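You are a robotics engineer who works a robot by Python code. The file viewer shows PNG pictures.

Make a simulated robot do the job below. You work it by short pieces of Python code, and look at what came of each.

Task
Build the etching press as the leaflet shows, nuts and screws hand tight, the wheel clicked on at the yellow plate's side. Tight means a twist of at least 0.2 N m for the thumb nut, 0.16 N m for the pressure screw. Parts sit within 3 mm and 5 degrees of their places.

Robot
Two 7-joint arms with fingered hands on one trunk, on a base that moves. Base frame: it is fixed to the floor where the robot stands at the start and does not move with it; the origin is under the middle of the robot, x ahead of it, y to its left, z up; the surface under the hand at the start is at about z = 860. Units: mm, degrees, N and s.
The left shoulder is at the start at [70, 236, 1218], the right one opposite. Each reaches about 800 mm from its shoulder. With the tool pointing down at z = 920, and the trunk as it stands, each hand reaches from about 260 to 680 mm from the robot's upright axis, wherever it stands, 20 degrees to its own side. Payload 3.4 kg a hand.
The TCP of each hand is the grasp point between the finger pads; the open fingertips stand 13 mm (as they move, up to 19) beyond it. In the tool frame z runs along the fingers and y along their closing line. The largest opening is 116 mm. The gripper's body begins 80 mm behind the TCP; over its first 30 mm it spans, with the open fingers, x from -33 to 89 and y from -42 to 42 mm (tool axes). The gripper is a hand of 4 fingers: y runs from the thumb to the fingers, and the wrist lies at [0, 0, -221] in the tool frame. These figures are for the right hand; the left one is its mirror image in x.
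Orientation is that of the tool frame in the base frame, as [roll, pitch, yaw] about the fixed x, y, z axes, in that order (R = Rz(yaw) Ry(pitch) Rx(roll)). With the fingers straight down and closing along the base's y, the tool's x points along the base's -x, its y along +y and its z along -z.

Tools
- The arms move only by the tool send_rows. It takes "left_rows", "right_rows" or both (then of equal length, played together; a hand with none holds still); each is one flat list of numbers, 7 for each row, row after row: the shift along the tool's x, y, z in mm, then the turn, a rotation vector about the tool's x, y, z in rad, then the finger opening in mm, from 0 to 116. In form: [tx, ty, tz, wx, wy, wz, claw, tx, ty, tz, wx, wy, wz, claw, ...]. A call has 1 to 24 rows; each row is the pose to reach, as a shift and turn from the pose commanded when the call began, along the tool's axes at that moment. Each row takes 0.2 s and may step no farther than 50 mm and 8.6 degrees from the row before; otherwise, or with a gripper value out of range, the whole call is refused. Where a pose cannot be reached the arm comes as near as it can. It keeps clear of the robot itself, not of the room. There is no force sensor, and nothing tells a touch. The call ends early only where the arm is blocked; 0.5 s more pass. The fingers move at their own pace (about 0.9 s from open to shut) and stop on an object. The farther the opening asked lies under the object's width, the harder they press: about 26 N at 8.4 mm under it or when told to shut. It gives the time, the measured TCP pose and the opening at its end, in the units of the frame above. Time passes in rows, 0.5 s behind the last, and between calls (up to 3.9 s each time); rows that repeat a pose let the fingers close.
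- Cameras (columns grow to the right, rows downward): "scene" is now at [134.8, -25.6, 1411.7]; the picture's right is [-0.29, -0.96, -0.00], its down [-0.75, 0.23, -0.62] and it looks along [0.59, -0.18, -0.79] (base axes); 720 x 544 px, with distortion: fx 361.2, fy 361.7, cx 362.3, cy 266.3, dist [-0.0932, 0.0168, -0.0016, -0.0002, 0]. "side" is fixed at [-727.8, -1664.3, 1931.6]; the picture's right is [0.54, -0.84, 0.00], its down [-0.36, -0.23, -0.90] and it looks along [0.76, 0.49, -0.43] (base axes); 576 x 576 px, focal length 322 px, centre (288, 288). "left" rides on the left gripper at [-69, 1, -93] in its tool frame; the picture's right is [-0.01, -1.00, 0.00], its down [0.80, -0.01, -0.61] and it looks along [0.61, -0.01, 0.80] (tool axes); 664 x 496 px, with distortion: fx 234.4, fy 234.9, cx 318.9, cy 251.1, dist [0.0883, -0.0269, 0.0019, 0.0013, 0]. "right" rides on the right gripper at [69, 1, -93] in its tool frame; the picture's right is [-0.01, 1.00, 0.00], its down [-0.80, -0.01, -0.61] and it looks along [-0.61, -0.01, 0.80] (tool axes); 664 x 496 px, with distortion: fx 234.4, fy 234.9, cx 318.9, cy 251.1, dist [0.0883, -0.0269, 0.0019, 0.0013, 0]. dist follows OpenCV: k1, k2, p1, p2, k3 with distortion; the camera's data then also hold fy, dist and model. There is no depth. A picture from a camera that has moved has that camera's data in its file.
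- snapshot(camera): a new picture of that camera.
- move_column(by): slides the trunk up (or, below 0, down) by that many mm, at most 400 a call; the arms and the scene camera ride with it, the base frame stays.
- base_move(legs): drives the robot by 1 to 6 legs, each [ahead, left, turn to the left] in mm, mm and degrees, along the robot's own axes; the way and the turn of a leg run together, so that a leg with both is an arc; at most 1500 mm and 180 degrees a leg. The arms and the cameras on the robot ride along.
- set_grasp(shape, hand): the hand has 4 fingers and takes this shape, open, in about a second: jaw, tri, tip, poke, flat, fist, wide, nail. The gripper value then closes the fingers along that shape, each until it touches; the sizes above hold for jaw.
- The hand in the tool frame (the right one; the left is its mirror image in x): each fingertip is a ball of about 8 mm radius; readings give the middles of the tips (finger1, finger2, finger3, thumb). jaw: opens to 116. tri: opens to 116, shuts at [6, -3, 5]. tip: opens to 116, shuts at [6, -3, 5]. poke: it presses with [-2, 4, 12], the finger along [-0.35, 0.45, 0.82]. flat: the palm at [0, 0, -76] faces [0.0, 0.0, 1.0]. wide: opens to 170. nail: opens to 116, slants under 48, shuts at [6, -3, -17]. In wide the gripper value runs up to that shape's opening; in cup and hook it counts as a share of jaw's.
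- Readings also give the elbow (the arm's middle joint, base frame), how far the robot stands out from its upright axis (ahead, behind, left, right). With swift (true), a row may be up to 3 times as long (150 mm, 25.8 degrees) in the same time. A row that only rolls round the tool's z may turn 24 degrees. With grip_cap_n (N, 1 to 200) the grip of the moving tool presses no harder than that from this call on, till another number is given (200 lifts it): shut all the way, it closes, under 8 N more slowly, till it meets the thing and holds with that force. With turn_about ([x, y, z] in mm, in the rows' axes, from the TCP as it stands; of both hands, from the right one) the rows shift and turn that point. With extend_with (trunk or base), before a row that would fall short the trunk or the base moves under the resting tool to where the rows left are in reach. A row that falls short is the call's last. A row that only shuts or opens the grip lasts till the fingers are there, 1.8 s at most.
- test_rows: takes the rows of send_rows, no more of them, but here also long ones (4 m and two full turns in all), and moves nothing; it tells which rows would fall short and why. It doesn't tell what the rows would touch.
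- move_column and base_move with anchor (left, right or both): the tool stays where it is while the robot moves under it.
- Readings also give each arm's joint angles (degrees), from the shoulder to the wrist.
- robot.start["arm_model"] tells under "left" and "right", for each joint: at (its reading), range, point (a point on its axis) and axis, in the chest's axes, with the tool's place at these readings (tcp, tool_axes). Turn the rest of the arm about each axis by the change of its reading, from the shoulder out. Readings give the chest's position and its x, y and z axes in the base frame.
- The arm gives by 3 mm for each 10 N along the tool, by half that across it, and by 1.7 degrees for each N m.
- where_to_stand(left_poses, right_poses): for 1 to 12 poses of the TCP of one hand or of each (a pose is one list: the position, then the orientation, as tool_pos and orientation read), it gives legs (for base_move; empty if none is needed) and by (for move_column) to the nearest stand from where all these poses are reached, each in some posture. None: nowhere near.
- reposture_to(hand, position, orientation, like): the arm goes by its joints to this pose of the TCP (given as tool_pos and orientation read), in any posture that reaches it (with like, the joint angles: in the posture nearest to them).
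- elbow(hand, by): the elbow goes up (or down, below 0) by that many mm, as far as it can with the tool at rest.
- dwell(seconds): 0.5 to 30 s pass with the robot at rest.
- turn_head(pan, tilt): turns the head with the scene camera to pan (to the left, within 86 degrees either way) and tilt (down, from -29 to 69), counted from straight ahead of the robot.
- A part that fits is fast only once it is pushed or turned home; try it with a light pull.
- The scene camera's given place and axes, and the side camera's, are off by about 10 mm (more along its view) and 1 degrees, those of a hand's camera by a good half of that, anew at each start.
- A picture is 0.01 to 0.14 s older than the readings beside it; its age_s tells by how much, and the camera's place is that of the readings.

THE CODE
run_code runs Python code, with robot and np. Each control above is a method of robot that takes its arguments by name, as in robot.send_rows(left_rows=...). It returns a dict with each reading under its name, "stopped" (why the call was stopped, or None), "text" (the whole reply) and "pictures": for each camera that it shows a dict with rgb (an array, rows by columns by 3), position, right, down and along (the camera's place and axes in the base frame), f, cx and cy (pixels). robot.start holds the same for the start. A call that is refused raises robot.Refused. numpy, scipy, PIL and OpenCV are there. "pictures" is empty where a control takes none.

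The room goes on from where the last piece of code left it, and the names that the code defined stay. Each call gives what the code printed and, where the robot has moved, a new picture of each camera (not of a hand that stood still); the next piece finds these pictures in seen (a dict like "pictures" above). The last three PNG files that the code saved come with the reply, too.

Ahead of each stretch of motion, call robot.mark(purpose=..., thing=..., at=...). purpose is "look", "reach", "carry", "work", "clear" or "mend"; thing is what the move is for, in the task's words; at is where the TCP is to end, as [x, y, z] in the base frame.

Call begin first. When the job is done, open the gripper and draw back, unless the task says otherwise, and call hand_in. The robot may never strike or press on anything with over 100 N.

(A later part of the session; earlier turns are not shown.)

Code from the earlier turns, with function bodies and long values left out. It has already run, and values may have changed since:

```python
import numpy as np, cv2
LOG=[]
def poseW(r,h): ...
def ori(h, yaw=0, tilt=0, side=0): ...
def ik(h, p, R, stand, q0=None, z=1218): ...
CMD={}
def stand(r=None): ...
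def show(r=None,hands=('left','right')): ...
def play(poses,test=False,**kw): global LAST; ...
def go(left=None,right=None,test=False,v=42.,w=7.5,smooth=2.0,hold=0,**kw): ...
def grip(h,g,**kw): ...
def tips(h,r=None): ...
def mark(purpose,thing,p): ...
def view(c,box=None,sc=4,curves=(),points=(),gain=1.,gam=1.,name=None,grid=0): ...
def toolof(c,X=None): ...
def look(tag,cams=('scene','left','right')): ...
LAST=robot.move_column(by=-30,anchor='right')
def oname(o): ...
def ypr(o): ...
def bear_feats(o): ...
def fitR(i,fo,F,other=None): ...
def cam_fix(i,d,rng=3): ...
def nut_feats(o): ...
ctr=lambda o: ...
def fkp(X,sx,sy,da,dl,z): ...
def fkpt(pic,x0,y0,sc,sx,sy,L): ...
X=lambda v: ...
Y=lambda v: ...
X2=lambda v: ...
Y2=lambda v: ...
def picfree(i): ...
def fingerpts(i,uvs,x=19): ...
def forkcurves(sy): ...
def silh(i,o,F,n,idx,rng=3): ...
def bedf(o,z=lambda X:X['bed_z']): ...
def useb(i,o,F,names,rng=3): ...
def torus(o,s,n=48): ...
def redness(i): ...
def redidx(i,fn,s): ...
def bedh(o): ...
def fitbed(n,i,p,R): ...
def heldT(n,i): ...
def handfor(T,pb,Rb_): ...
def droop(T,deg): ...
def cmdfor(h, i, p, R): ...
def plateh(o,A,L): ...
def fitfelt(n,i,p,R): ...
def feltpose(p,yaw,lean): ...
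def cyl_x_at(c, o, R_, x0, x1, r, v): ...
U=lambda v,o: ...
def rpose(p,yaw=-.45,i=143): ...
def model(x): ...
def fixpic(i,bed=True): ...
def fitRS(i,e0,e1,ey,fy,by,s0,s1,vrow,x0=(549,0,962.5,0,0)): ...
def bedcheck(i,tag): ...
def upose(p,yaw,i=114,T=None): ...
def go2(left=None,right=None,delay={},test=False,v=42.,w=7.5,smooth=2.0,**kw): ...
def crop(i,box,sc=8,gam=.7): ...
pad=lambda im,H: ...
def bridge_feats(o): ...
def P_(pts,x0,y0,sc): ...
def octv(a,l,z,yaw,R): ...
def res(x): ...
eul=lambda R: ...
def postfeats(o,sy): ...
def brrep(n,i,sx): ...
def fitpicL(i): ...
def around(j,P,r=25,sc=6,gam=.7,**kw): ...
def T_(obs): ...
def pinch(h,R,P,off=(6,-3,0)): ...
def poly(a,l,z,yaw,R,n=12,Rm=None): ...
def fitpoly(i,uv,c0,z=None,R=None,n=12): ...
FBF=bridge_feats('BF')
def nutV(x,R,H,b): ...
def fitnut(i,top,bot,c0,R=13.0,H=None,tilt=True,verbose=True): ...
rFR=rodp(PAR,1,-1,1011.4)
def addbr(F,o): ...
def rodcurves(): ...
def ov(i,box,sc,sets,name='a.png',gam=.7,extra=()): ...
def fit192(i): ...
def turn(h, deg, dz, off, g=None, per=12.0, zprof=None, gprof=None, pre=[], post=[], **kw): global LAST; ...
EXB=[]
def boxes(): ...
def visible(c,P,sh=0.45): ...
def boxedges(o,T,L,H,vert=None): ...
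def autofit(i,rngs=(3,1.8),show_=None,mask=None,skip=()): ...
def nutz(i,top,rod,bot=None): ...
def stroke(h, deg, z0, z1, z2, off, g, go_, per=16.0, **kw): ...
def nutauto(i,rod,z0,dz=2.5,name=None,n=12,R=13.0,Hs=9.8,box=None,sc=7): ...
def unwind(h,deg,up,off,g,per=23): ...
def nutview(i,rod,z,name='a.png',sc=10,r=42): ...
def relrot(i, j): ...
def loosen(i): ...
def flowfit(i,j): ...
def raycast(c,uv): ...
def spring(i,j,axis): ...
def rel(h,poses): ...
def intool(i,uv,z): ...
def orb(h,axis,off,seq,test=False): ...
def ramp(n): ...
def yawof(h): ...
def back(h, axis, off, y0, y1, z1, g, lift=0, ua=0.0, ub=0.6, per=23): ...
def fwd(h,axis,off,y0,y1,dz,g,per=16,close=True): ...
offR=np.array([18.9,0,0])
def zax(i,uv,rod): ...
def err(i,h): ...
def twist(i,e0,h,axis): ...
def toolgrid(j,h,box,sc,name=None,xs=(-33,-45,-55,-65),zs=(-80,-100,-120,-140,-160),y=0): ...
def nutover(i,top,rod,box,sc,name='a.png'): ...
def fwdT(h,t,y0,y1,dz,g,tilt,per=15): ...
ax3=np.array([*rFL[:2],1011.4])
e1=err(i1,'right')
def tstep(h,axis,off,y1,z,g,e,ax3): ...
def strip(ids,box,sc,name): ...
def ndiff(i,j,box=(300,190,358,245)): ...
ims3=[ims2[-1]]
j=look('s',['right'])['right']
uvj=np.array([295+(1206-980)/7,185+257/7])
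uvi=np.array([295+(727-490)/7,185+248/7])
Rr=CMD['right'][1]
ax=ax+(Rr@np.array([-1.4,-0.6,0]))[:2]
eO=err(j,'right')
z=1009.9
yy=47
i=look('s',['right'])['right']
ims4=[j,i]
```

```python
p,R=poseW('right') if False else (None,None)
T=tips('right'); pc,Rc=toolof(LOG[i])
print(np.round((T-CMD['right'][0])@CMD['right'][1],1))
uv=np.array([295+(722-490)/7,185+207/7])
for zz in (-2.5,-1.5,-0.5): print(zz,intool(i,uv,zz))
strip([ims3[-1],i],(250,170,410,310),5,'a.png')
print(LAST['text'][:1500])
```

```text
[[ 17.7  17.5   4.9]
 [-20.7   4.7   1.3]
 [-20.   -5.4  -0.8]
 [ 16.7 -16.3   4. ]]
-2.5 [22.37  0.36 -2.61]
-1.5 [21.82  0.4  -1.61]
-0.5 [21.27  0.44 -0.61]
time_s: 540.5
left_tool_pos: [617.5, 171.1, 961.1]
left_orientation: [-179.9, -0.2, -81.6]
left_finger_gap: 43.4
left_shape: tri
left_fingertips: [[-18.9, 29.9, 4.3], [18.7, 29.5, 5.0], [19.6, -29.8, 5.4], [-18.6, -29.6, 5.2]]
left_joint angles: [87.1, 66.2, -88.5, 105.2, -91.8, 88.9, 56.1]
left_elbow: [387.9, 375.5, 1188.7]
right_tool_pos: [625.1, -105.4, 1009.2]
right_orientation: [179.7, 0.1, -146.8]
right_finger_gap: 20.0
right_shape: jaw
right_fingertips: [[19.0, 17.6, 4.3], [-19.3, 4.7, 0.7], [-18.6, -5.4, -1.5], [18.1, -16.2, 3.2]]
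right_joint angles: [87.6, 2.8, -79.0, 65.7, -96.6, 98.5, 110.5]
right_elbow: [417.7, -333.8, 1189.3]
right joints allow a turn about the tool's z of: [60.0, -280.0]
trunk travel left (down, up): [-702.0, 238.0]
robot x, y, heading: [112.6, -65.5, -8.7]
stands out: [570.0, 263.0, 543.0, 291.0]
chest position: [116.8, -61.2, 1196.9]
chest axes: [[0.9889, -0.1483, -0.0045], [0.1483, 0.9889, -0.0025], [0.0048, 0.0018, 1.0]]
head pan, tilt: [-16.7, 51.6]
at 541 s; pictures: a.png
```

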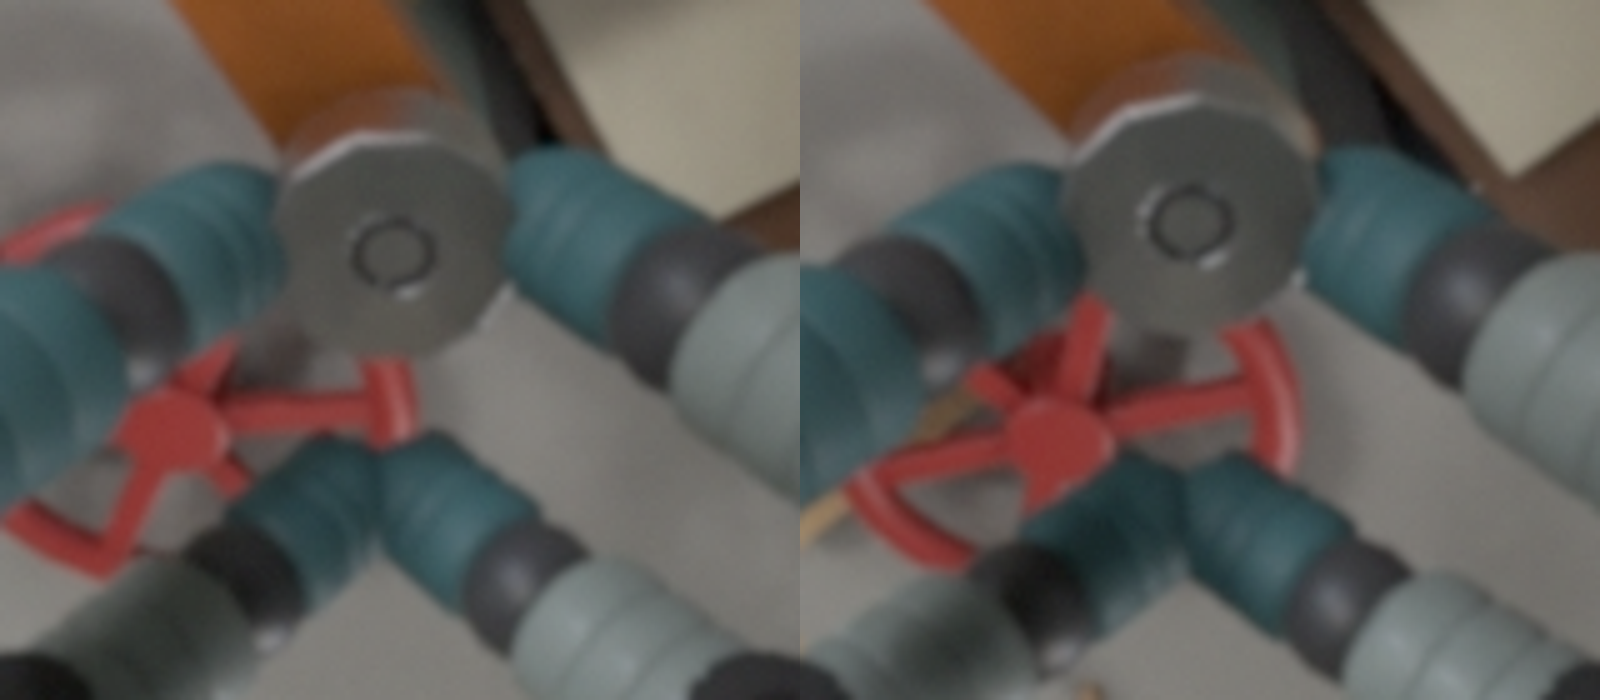

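```python
iprev=i
orb('right',ax,offR,[(47,z,26),(47,z,33),(43,z,33),(37,z,33),(33,z,33)])
j=look('s',['right'])['right']; loosen(j); autofit(j); show(hands=['right'])
view(LOG[j],(260,170,400,270),7,name='a.png',gam=0.75)
```

```text
s {'right': 267}
rms px 0.473 n 6
267 right true [ 634.44   42.88 1013.43] -cmd [ 0.46 -1.61  3.53] [-0.11 -0.04  0.03]
right pos [ 633.5   42.9 1011.2] z [-0. -0. -1.] y [-0.55  0.84 -0.  ] gap 32.6 | vs cmd [-0.5 -1.5  1.3] [-0.14  0.03  0.1 ] q [88, 3, -79, 66, -97, 99, 124]
t 542.7 stand [125.1 -36.4   5.3] chest z 1195.1 stopped None
a.png pic 267 x0,y0,sc 260 170 7
at 543 s; pictures: scene, right, side, a.png
```

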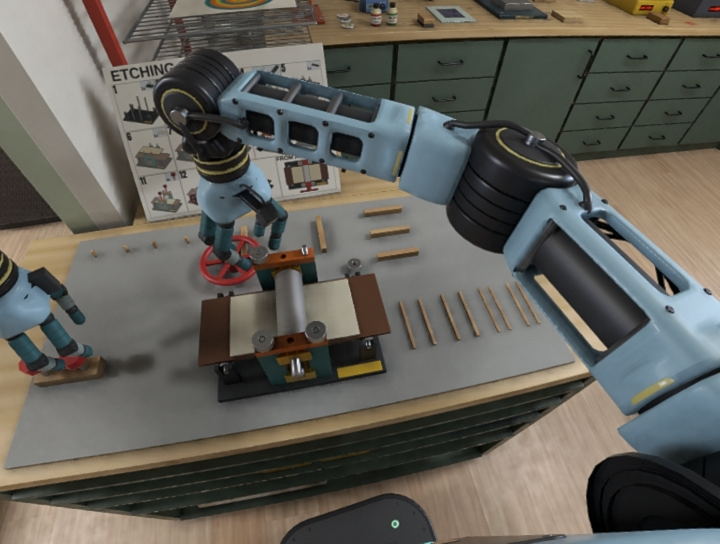

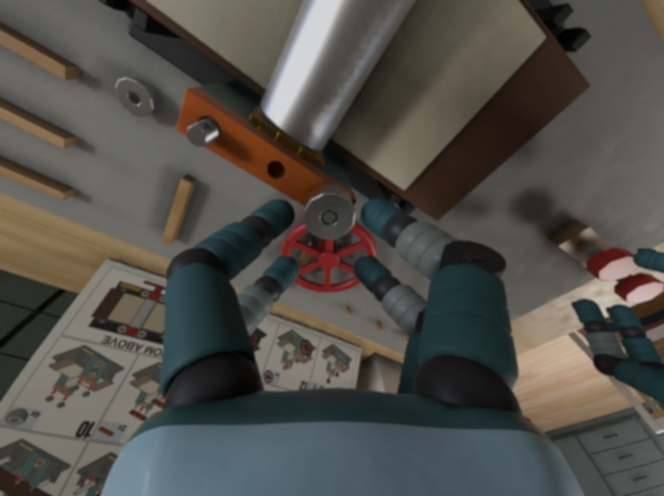

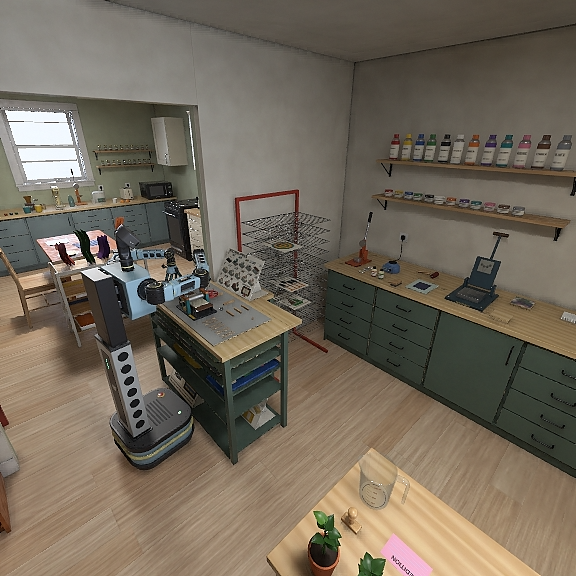

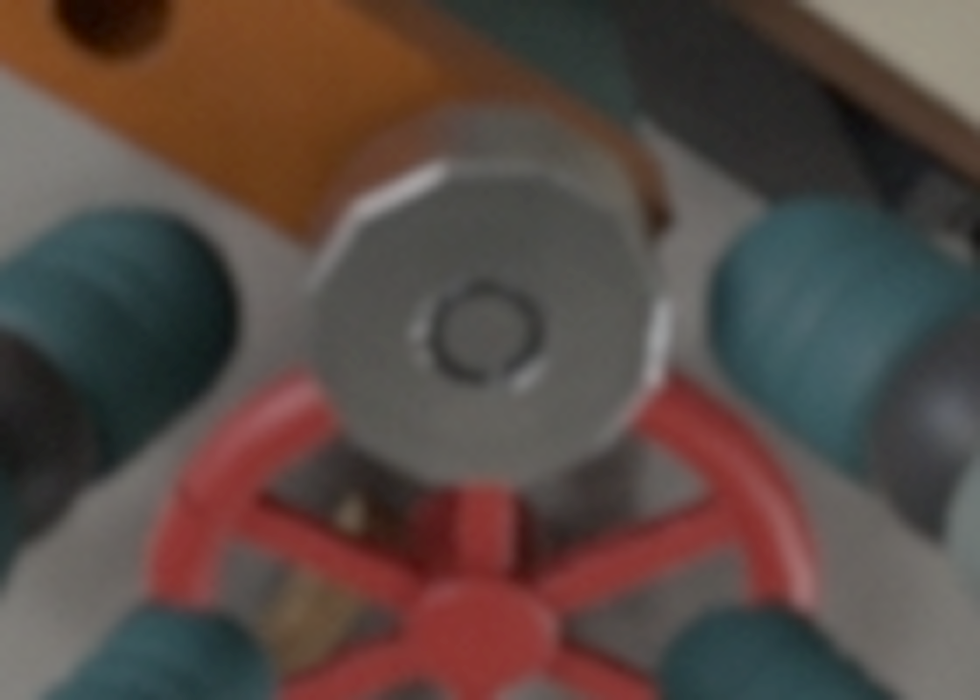

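```python
uvj=np.array([260+487/7,170+333/7]); print(intool(j,uvj,-1.0))
Rr=CMD['right'][1]
ax=ax+(Rr@np.array([0.7,0.3,0]))[:2]; print(ax)
eO=err(j,'right')
orb('right',ax,offR,[(33,z,24),(33,z,10),(33,z,0),(33,z,0),(33,z,0),(33,z,0),(31,z,0),(27,z,0),(23,z,0)])
i=look('s',['right'])['right']; loosen(i); autofit(i); show(hands=['right']); print(twist(i,eO,'right',ax3))
ims5=[j,i]
strip(ims5,(295,185,365,255),7,'a.png')
```

```text
[19.85  1.16 -0.99]
[617.38  34.07]
s {'right': 268}
rms px 0.409 n 6
268 right true [ 634.58   40.57 1013.21] -cmd [-0.2  -0.88  3.31] [0.07 0.24 0.28]
right pos [ 635.7   40.2 1011.8] z [ 0. -0. -1.] y [-0.4   0.92 -0.  ] gap 21.3 | vs cmd [ 0.9 -1.3  1.9] [-0.  -0.   0.3] q [87, 4, -79, 66, -97, 99, 134]
t 545.4 stand [125.  -36.4   5.3] chest z 1195.1 stopped None
(np.float64(0.2642288569244434), np.float64(0.14574172581302763), array([-4.4,  4.8]))
at 545 s; pictures: scene, right, side, a.png
```

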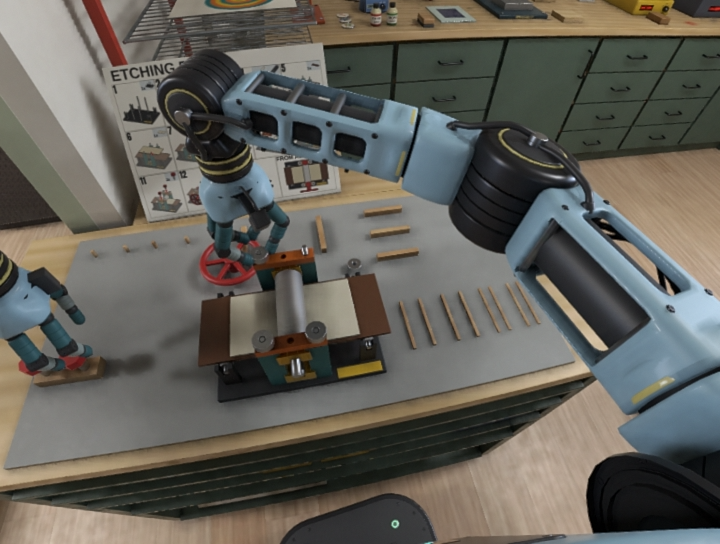

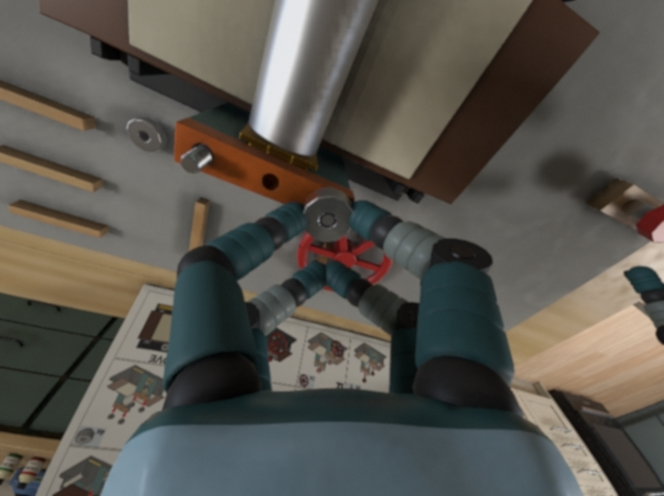

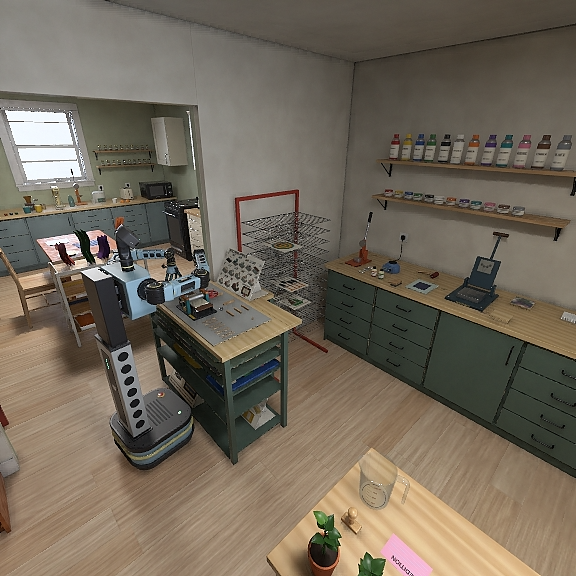

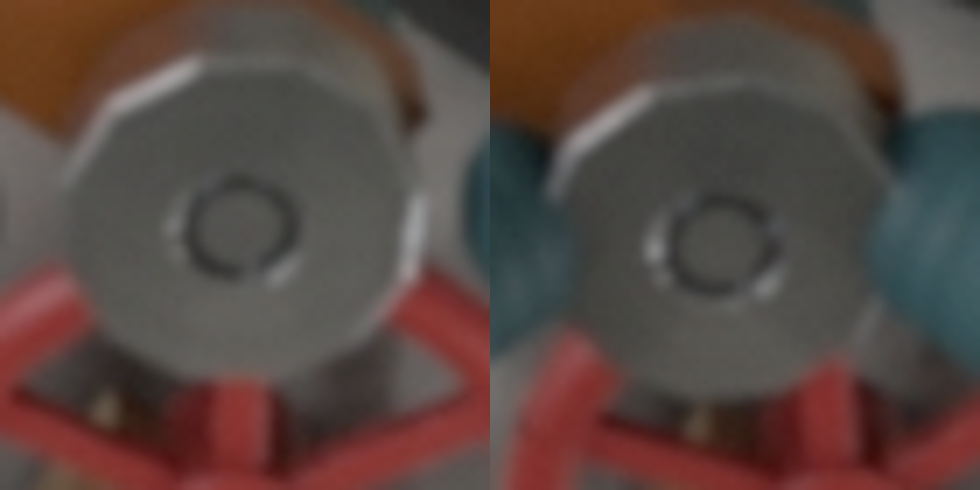

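```python
print(LAST['right_fingertips'])
grip('right',33)
j=look('s',['right'])['right']; loosen(j); autofit(j); show(hands=['right'])
spring(i,j,ax3)
print(twist(i,err(j,'right'),'right',ax3))
strip([i,j],(295,185,365,255),7,'a.png')
```

```text
[[19.1, 17.0, 4.3], [-19.0, 4.6, -1.3], [-19.5, -5.3, -0.4], [18.1, -16.4, 3.1]]
s {'right': 269}
rms px 0.368 n 6
269 right true [ 634.29   40.25 1013.73] -cmd [-0.49 -1.2   3.83] [-0.03  0.29 -0.11]
right pos [ 635.6   39.7 1012.3] z [-0. -0. -1.] y [-0.39  0.92 -0.  ] gap 33.1 | vs cmd [ 0.8 -1.7  2.4] [-0.13  0.05 -0.1 ] q [87, 4, -79, 66, -97, 99, 134]
t 546.8 stand [125.1 -36.4   5.3] chest z 1195.1 stopped None
spring back [ 0.04 -0.63  0.82 -0.02  0.18 -0.49] sd [0.03 0.03 0.04 0.01 0.01 0.01] n 58 | F [-0.2  4.2 -2.7] Mz at TCP 0.289, twist about the axis 0.364
(np.float64(0.25051925894441684), np.float64(0.23013293551916372), array([2. , 2.1]))
at 547 s; pictures: scene, right, side, a.png
```

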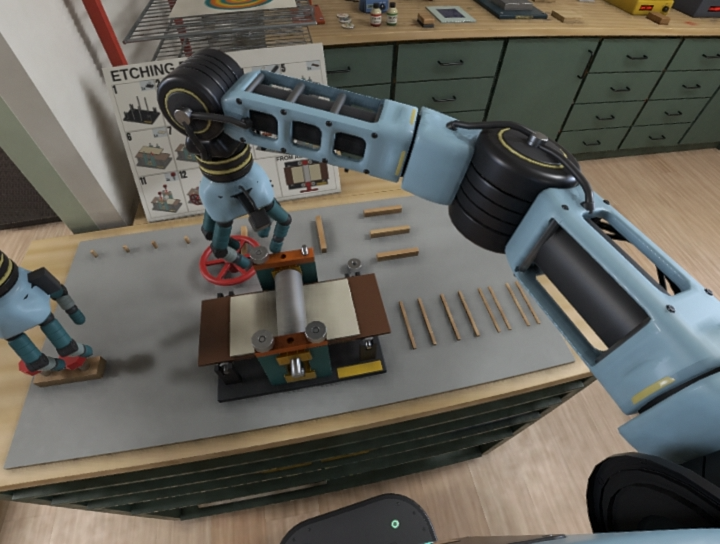

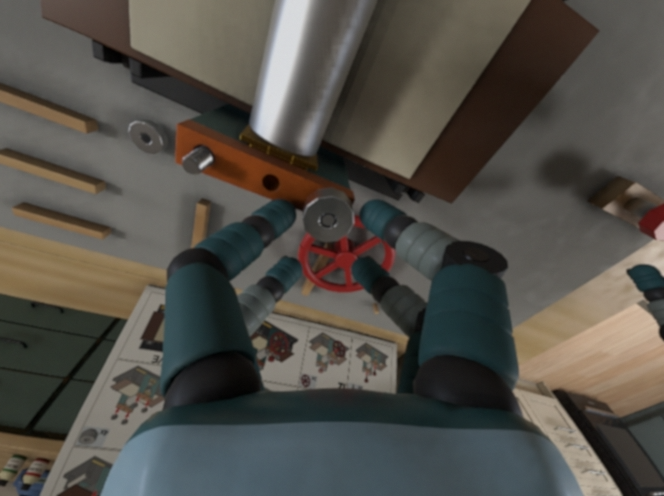

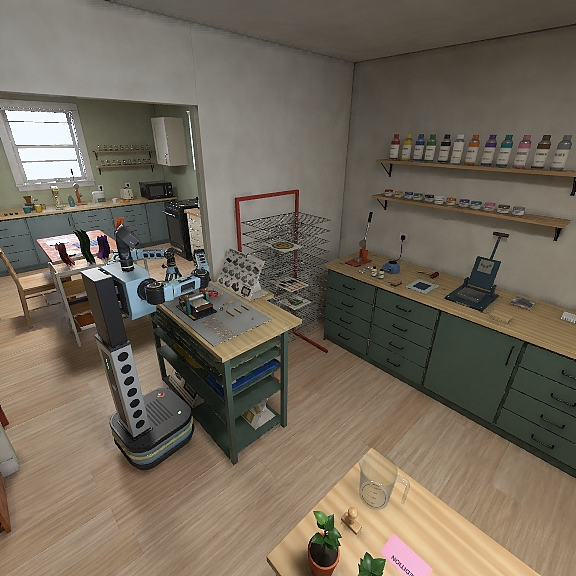

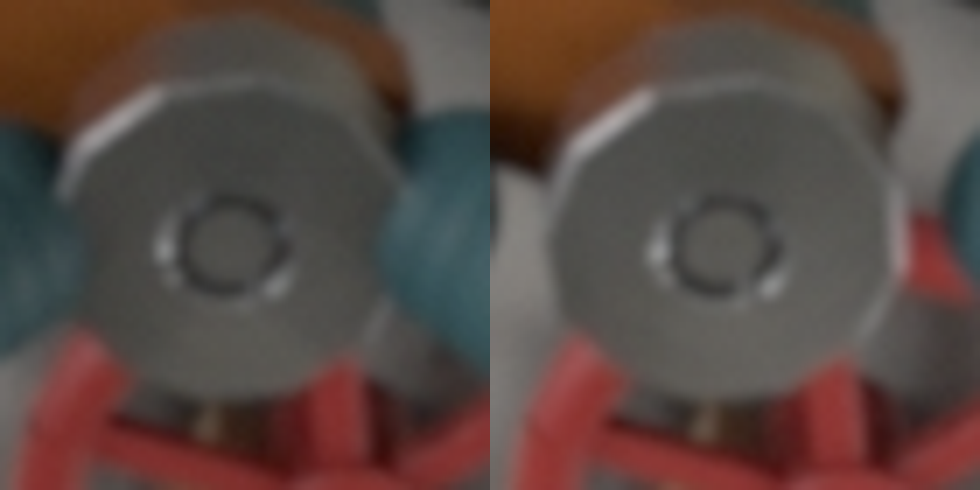

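```python
NB=np.array([671.3,-114.5])
RB=ori('right',-10)
def tcpfor(c,R,z,off=offR): return np.array([c[0],c[1],z])-R@np.array(off)
p0,R0,_=CMD['right']
pB=tcpfor(NB+np.array([-0.2,1.2]),RB,915)
path=[(p0+[0,0,28],R0,35),(np.array([pB[0]-25,pB[1]+45,1038]),ori('right',0),35),(np.array([pB[0],pB[1],985]),RB,35),(pB,RB,35,30)]
print(go(right=path,test=True))
print(ik('right',pB,RB,stand(),None,1195))
```

```text
every row is in reach
right fingertips at the last pose, as now bent (base frame): [[633.0, -251.0, 911.0], [667.0, -268.0, 911.0], [648.0, -310.0, 911.0], [613.0, -295.0, 911.0]]
{'stopped': None, 'text': 'every row is in reach\nright fingertips at the last pose, as now bent (base frame): [[633.0, -251.0, 911.0], [667.0, -268.0, 911.0], [648.0, -310.0, 911.0], [613.0, -295.0, 911.0]]', 'every row is in reach': '', 'right fingertips at the last pose, as now bent (base frame)': [[633.0, -251.0, 911.0], [667.0, -268.0, 911.0], [648.0, -310.0, 911.0], [613.0, -295.0, 911.0]], 'pictures': {}}
(array([  61.26,   21.16,  -55.6 ,   74.78, -122.46,  102.9 ,  146.95]), np.float64(0.0005052050685000236))
at 547 s; pictures: scene, side
```

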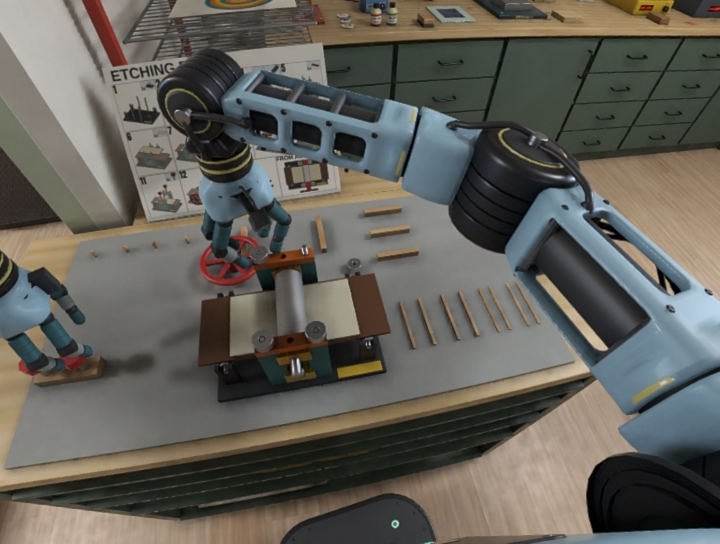

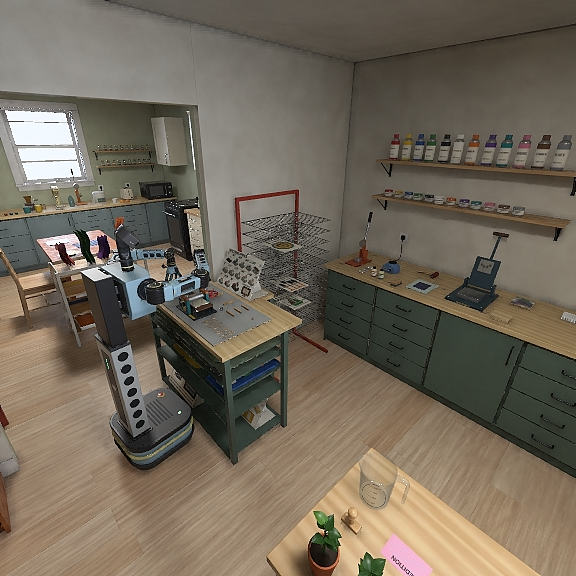

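```python
mark('reach','thumb nut',pB*[1,1,0]+[0,0,883])
go(right=path)
show(hands=['right'])
i=look('s',['right'])['right']
view(LOG[i],(220,100,440,320),4,name='a.png',gam=0.8)
```

```text
right pos [ 689.3 -118.5  914.8] z [-0.  0. -1.] y [ 0.17  0.98 -0.  ] gap 35.4 | vs cmd [-0.4 -1.9 -0.2] [ 0.02  0.1  -0.  ] q [77, 27, -80, 74, -102, 90, 151]
t 550.0 stand [125.1 -36.4   5.3] chest z 1195.1 stopped None
s {'right': 270}
a.png pic 270 x0,y0,sc 220 100 4
at 550 s; pictures: scene, right, side, a.png
```

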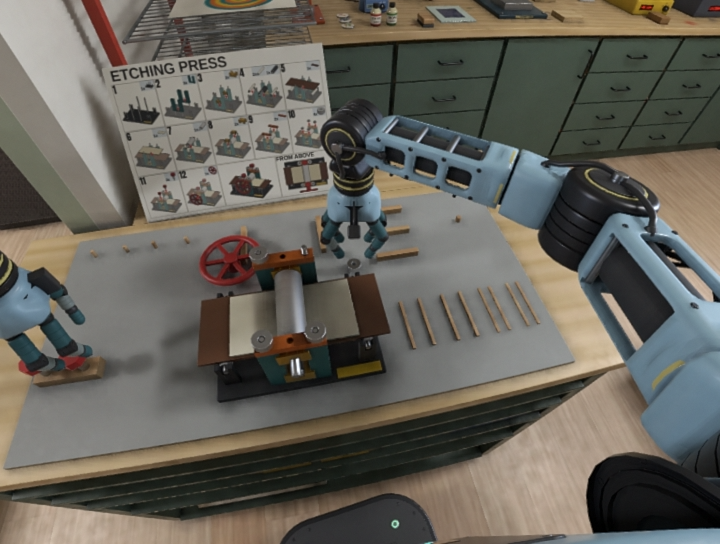

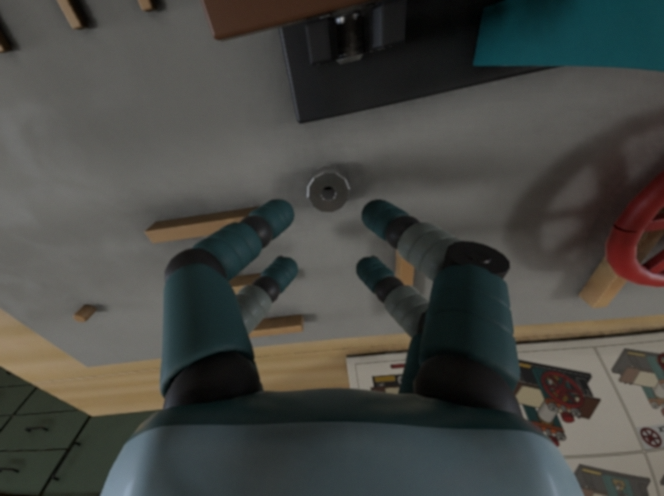

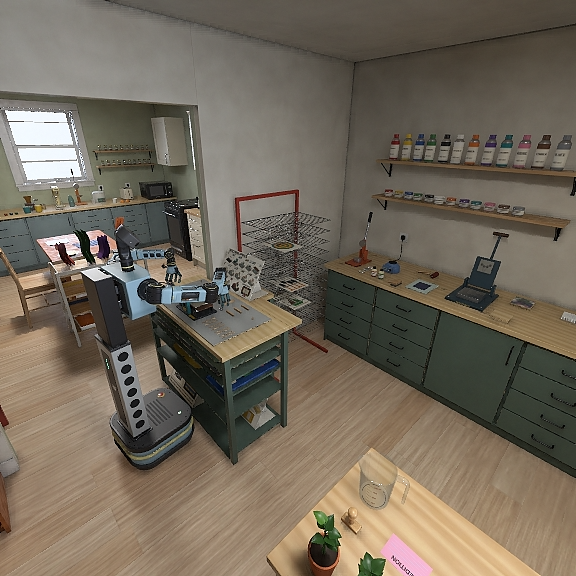

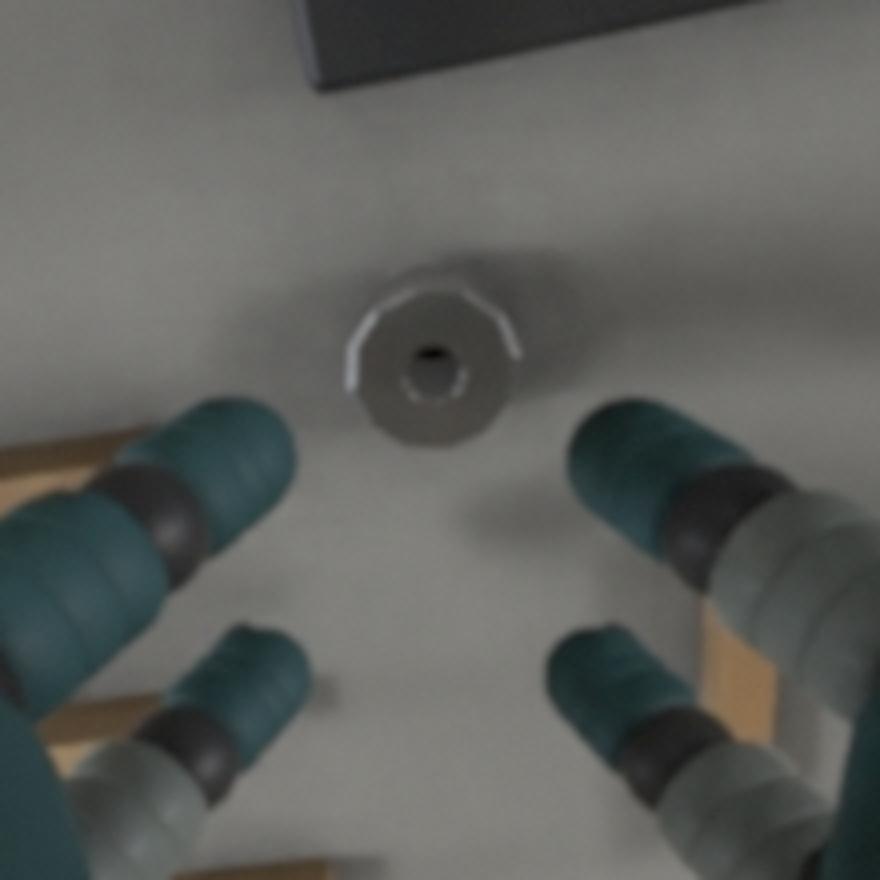

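```python
view(LOG[i],(300,160,356,220),14,name='a.png',gam=0.7)
for zz in (30,31,32): print(intool(i,np.array([220+434/4,100+372/4]),zz))
print(toolof(LOG[i])[0], CMD['right'][0])
```

```text
a.png pic 270 x0,y0,sc 300 160 14
[18.96  1.52 30.05]
[18.53  1.56 31.05]
[18.09  1.6  32.04]
[ 690.03 -118.43  914.44] [ 689.71 -116.58  915.  ]
at 550 s; pictures: a.png
```

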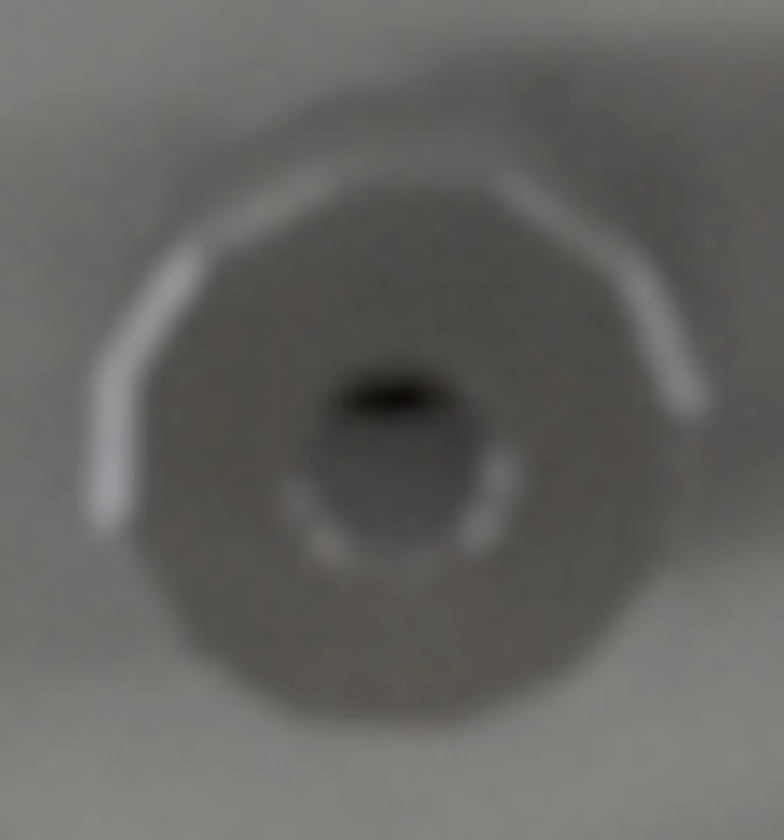

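```python
cB=(CMD['right'][0]+CMD['right'][1]@np.array([18.7,1.0,0]))[:2]
RB=ori('right',-13)
pG=tcpfor(cB,RB,883.4)
go(right=[(tcpfor(cB,RB,895),RB,35,14),(pG,RB,35,7)])
i0=look('s',['right'])['right']; show(hands=['right'])
view(LOG[i0],(250,160,410,300),5,name='a.png',gam=0.75)
```

```text
s {'right': 271}
right pos [ 689.4 -116.   884.7] z [ 0.  0. -1.] y [0.22 0.97 0.  ] gap 35.4 | vs cmd [-0.5  0.6  1.3] [ 0.19 -0.04  0.1 ] q [74, 26, -81, 72, -104, 87, 154]
t 551.6 stand [125.1 -36.4   5.3] chest z 1195.1 stopped None
a.png pic 271 x0,y0,sc 250 160 5
at 552 s; pictures: scene, right, side, a.png
```

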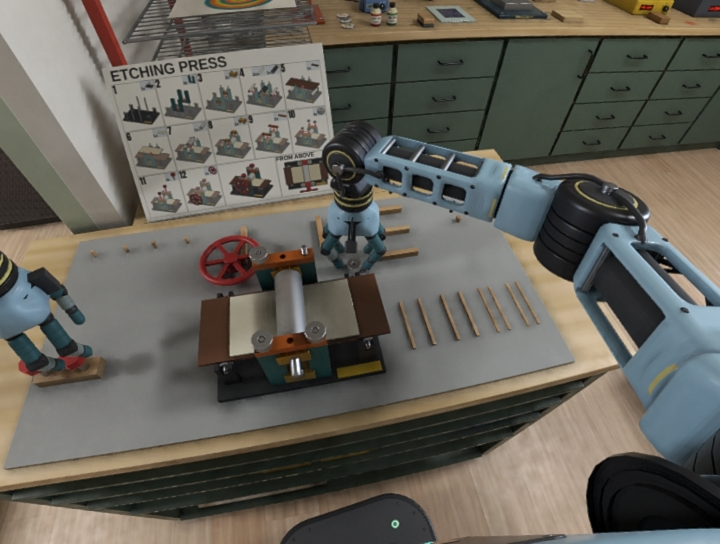

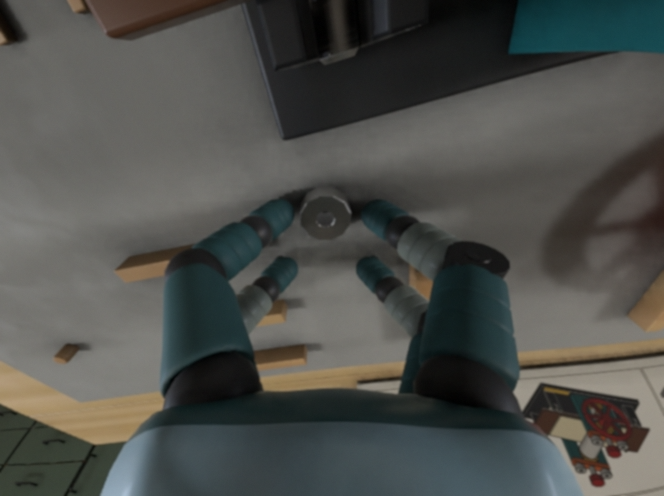

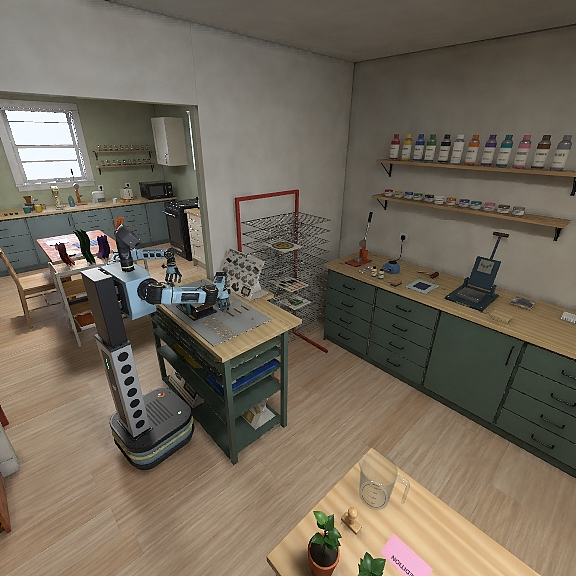

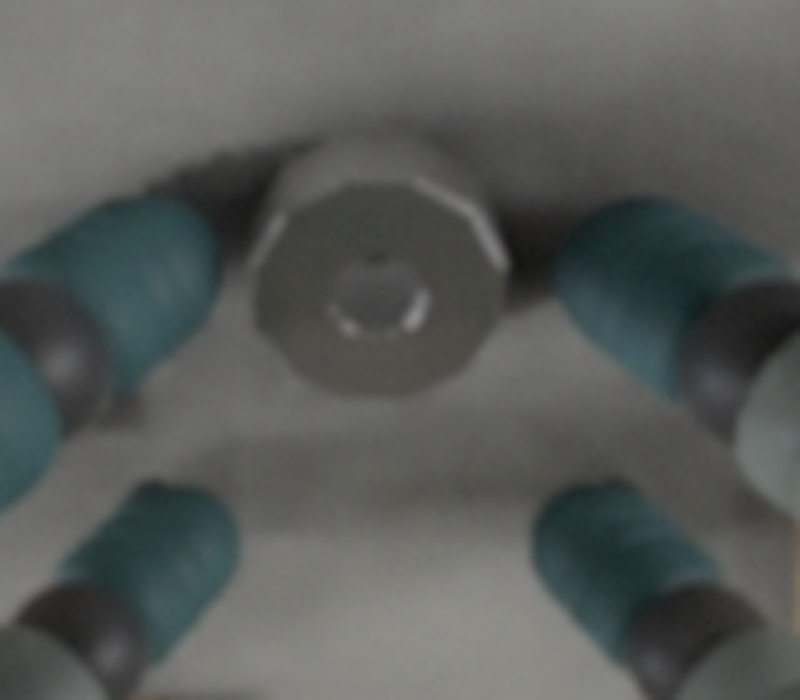

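```python
grip('right',14); 
i1=look('s',['right'])['right']; show(hands=['right'])
view(LOG[i1],(250,160,410,300),5,name='a.png',gam=0.75)
axR=rFR[:2]-np.array([0.1,-1.8])
mark('carry','thumb nut',tcpfor(axR,ori('right',315),1014))
def carrypath(h,c0,z0,y0,c1,z1,y1,g,off,n,zrise,zlift,zr0=0.25):
    out=[]
    for k in range(1,n+1):
        u=k/n
        out.append(u)
    return out
poses=[]
# rows: lift first, then wind back while rising and moving over
zs=[889,905,935,970,1000,1022,1036,1042,1044,1044,1044,1044,1043,1041,1039,1036,1033,1030,1028.5,1028]
ys=[-13,-13,-13,-3,17,40,63,86,109,132,155,178,201,224,247,270,292,308,315,315]
us=[0,0,0,0,0,0.03,0.1,0.2,0.32,0.45,0.58,0.7,0.8,0.88,0.94,0.98,1,1,1,1]
for z_,y_,u_ in zip(zs,ys,us):
    R_=ori('right',y_); poses.append((tcpfor(cB+(axR-cB)*u_,R_,z_),R_,14))
r=play({'right':poses},test=True,swift=True); print(r['text'][:300] if r else r)
```

```text
s {'right': 272}
right pos [ 689.3 -116.1  884.7] z [ 0.  0. -1.] y [0.22 0.97 0.  ] gap 17.7 | vs cmd [-0.6  0.5  1.3] [ 0.19 -0.04  0.1 ] q [74, 26, -81, 72, -104, 87, 154]
t 552.9 stand [125.1 -36.4   5.3] chest z 1195.1 stopped None
a.png pic 272 x0,y0,sc 250 160 5
every row is in reach
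right fingertips at the last pose, as now bent (base frame): [[606.0, -170.0, 1024.0], [616.0, -208.0, 1027.0], [604.0, -215.0, 1027.0], [576.0, -188.0, 1024.0]]
every row is in reach
right fingertips at the last pose, as now bent (base frame): [[606.0, -170.0, 1024.0], [616.0, -208.0, 1027.0], [604.0, -215.0, 1027.0], [576.0, -188.0, 1024.0]]
at 553 s; pictures: scene, right, side, a.png
```

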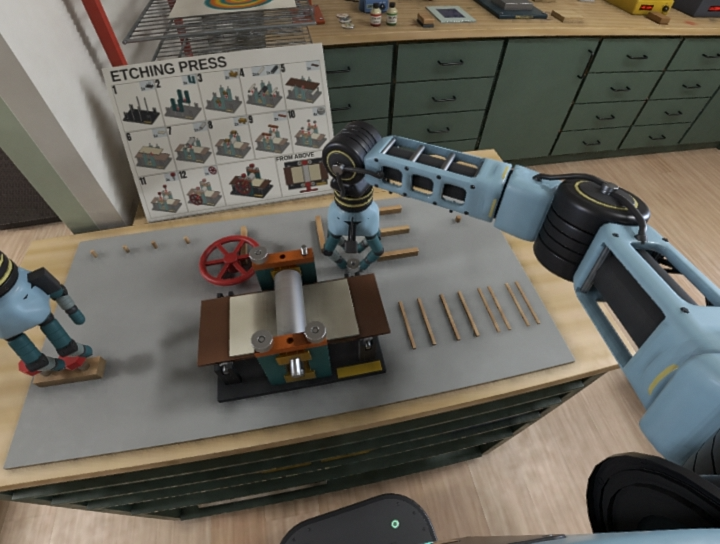

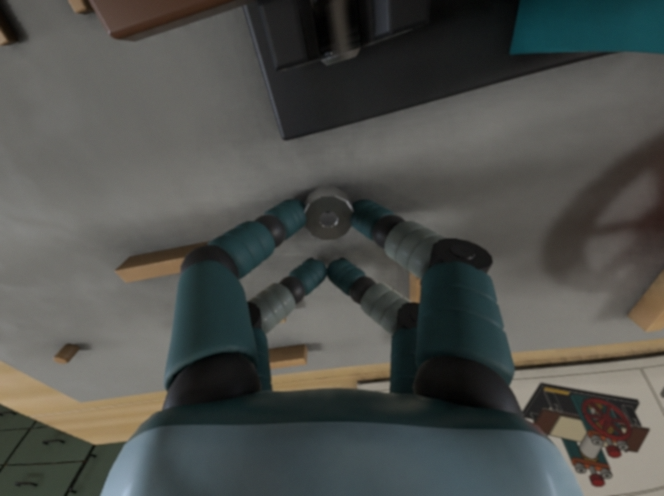

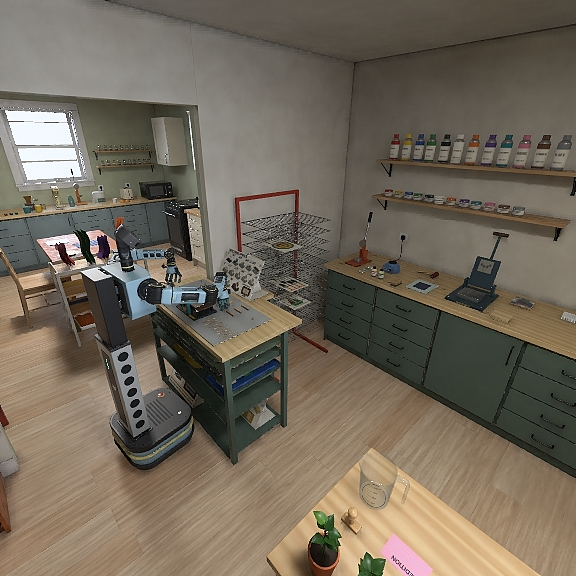

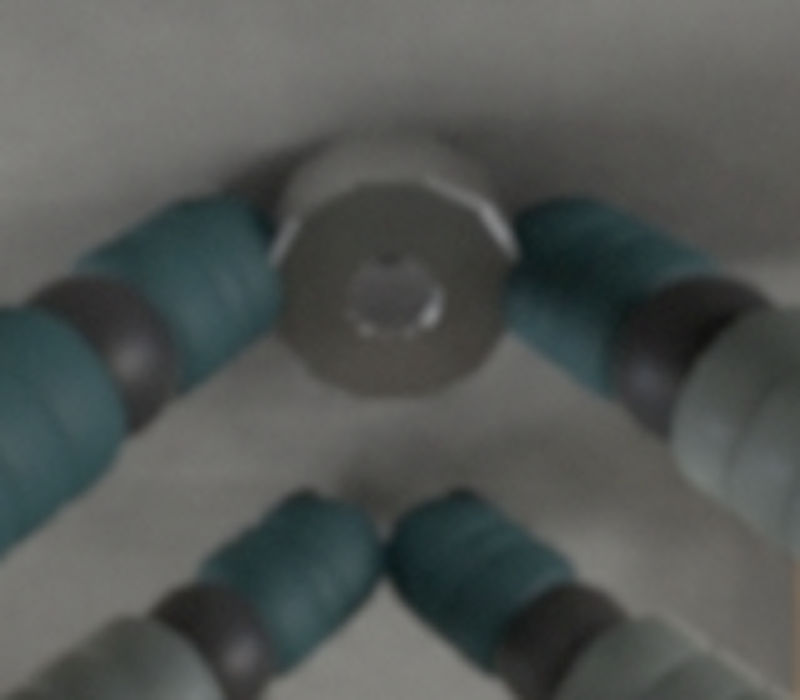

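```python
play({'right':poses},swift=True)
show(hands=['right'])
i2=look('s',['right'])['right']; loosen(i2)
pt,Rt=autofit(i2,show_=((100,0,600,330),2,'b.png'))
view(LOG[i2],(280,170,380,270),8,name='a.png',gam=0.75)
```

```text
right pos [ 629.8  -43.8 1028. ] z [-0.  0. -1.] y [0.71 0.71 0.  ] gap 17.9 | vs cmd [-0.5 -0.5 -0. ] [ 0.21  0.07 -0.1 ] q [89, 21, -79, 84, -92, 100, -157]
t 557.3 stand [125.1 -36.4   5.3] chest z 1195.1 stopped None
s {'right': 273}
rms px 0.809 n 6
b.png pic 273 x0,y0,sc 100 0 2
273 right true [ 630.33  -43.52 1030.58] -cmd [ 0.01 -0.19  2.58] [ 0.15 -0.01  0.1 ]
a.png pic 273 x0,y0,sc 280 170 8
at 557 s; pictures: scene, right, side, b.png, a.png
```

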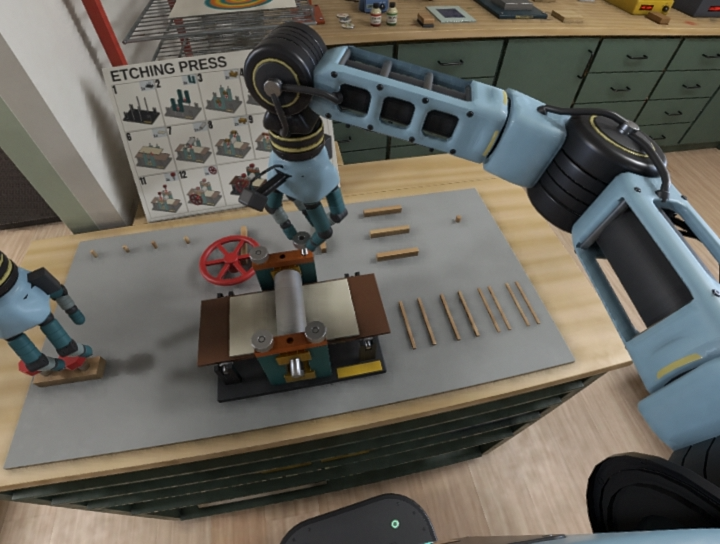

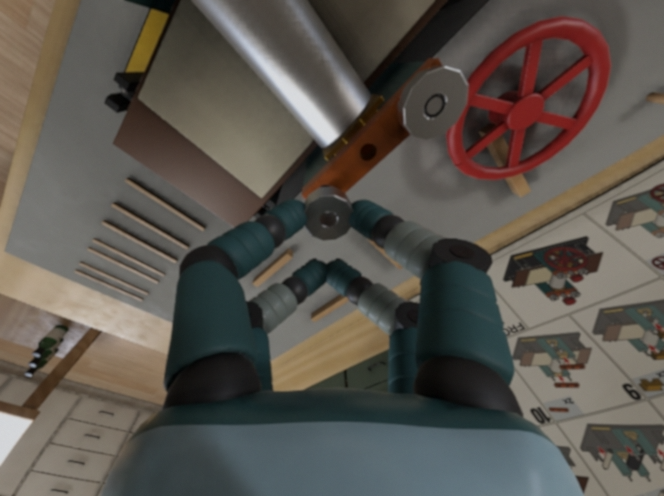

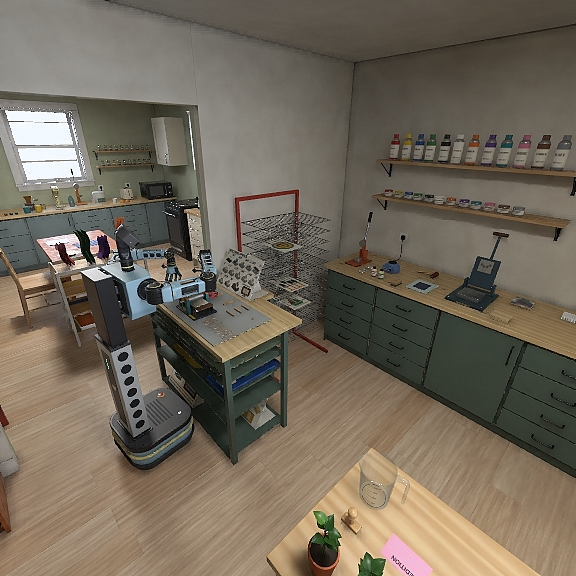

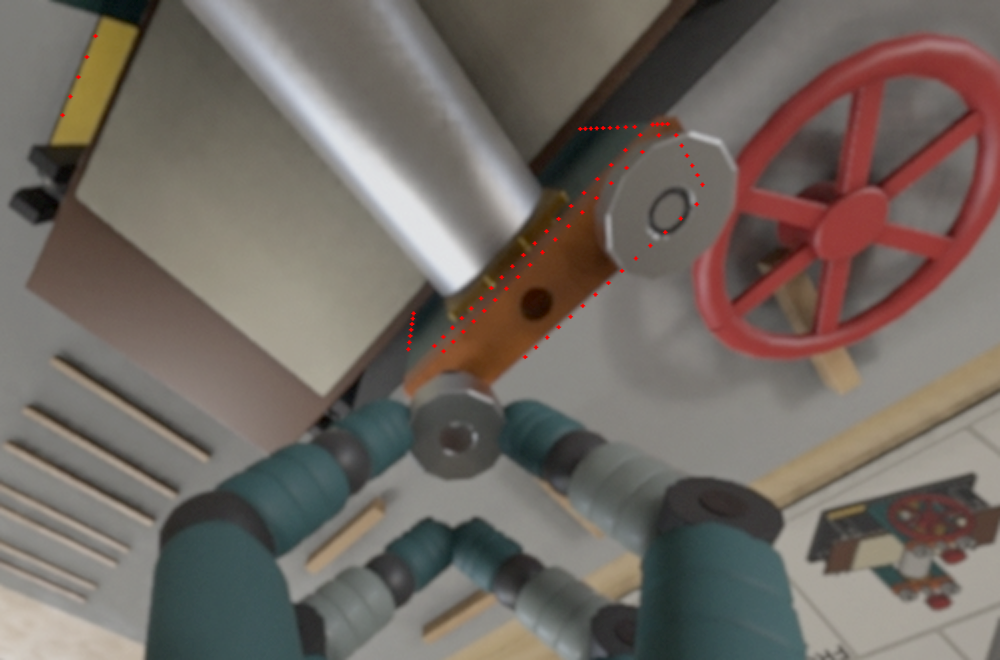

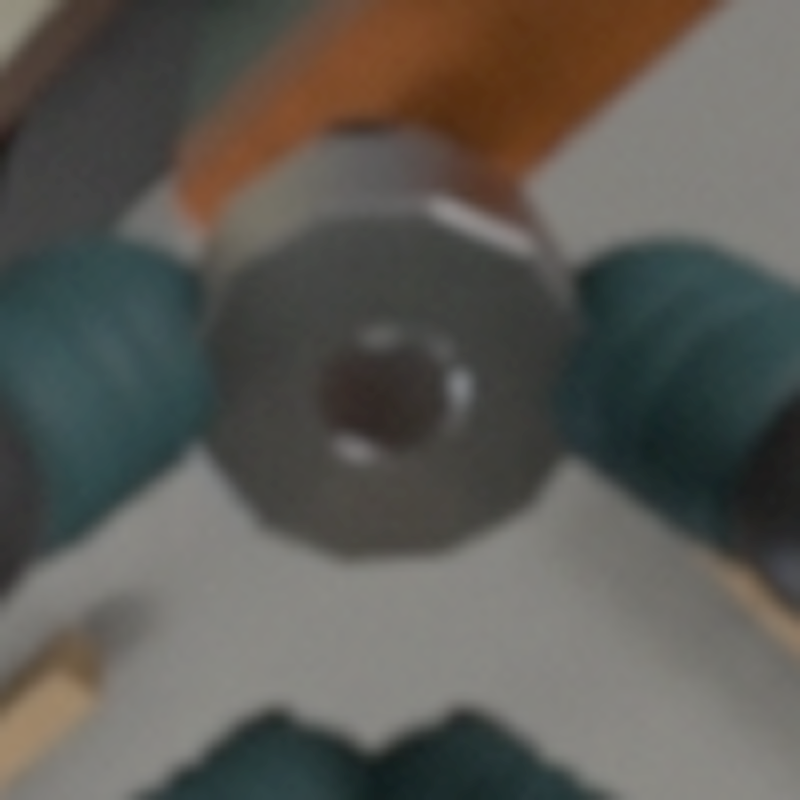

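```python
print(EXB)
view(LOG[i2],(340,50,480,190),7,name='a.png',gam=0.7)
print(FBF.keys() if isinstance(FBF,dict) else type(FBF))
```

```text
[((np.float64(481.12012975309875), np.float64(32.996429325261985), np.float64(1004.4)), (12, 12, 7)), ((np.float64(480.9084913677566), np.float64(-31.32356098717015), np.float64(1004.4)), (12, 12, 7))]
a.png pic 273 x0,y0,sc 340 50 7
dict_keys(['topp', 'topPp', 'topMp', 'topCp', 'topm', 'topPm', 'topMm', 'topCm', 'endP', 'lowP', 'endM', 'lowM', 'holeP', 'holeM', 'holeC', 'botp', 'botpL', 'botpR', 'botpLh', 'botpRh', 'vpP', 'vpM', 'botm', 'botmL', 'botmR', 'botmLh', 'botmRh', 'vmP', 'vmM'])
at 557 s; pictures: a.png
```

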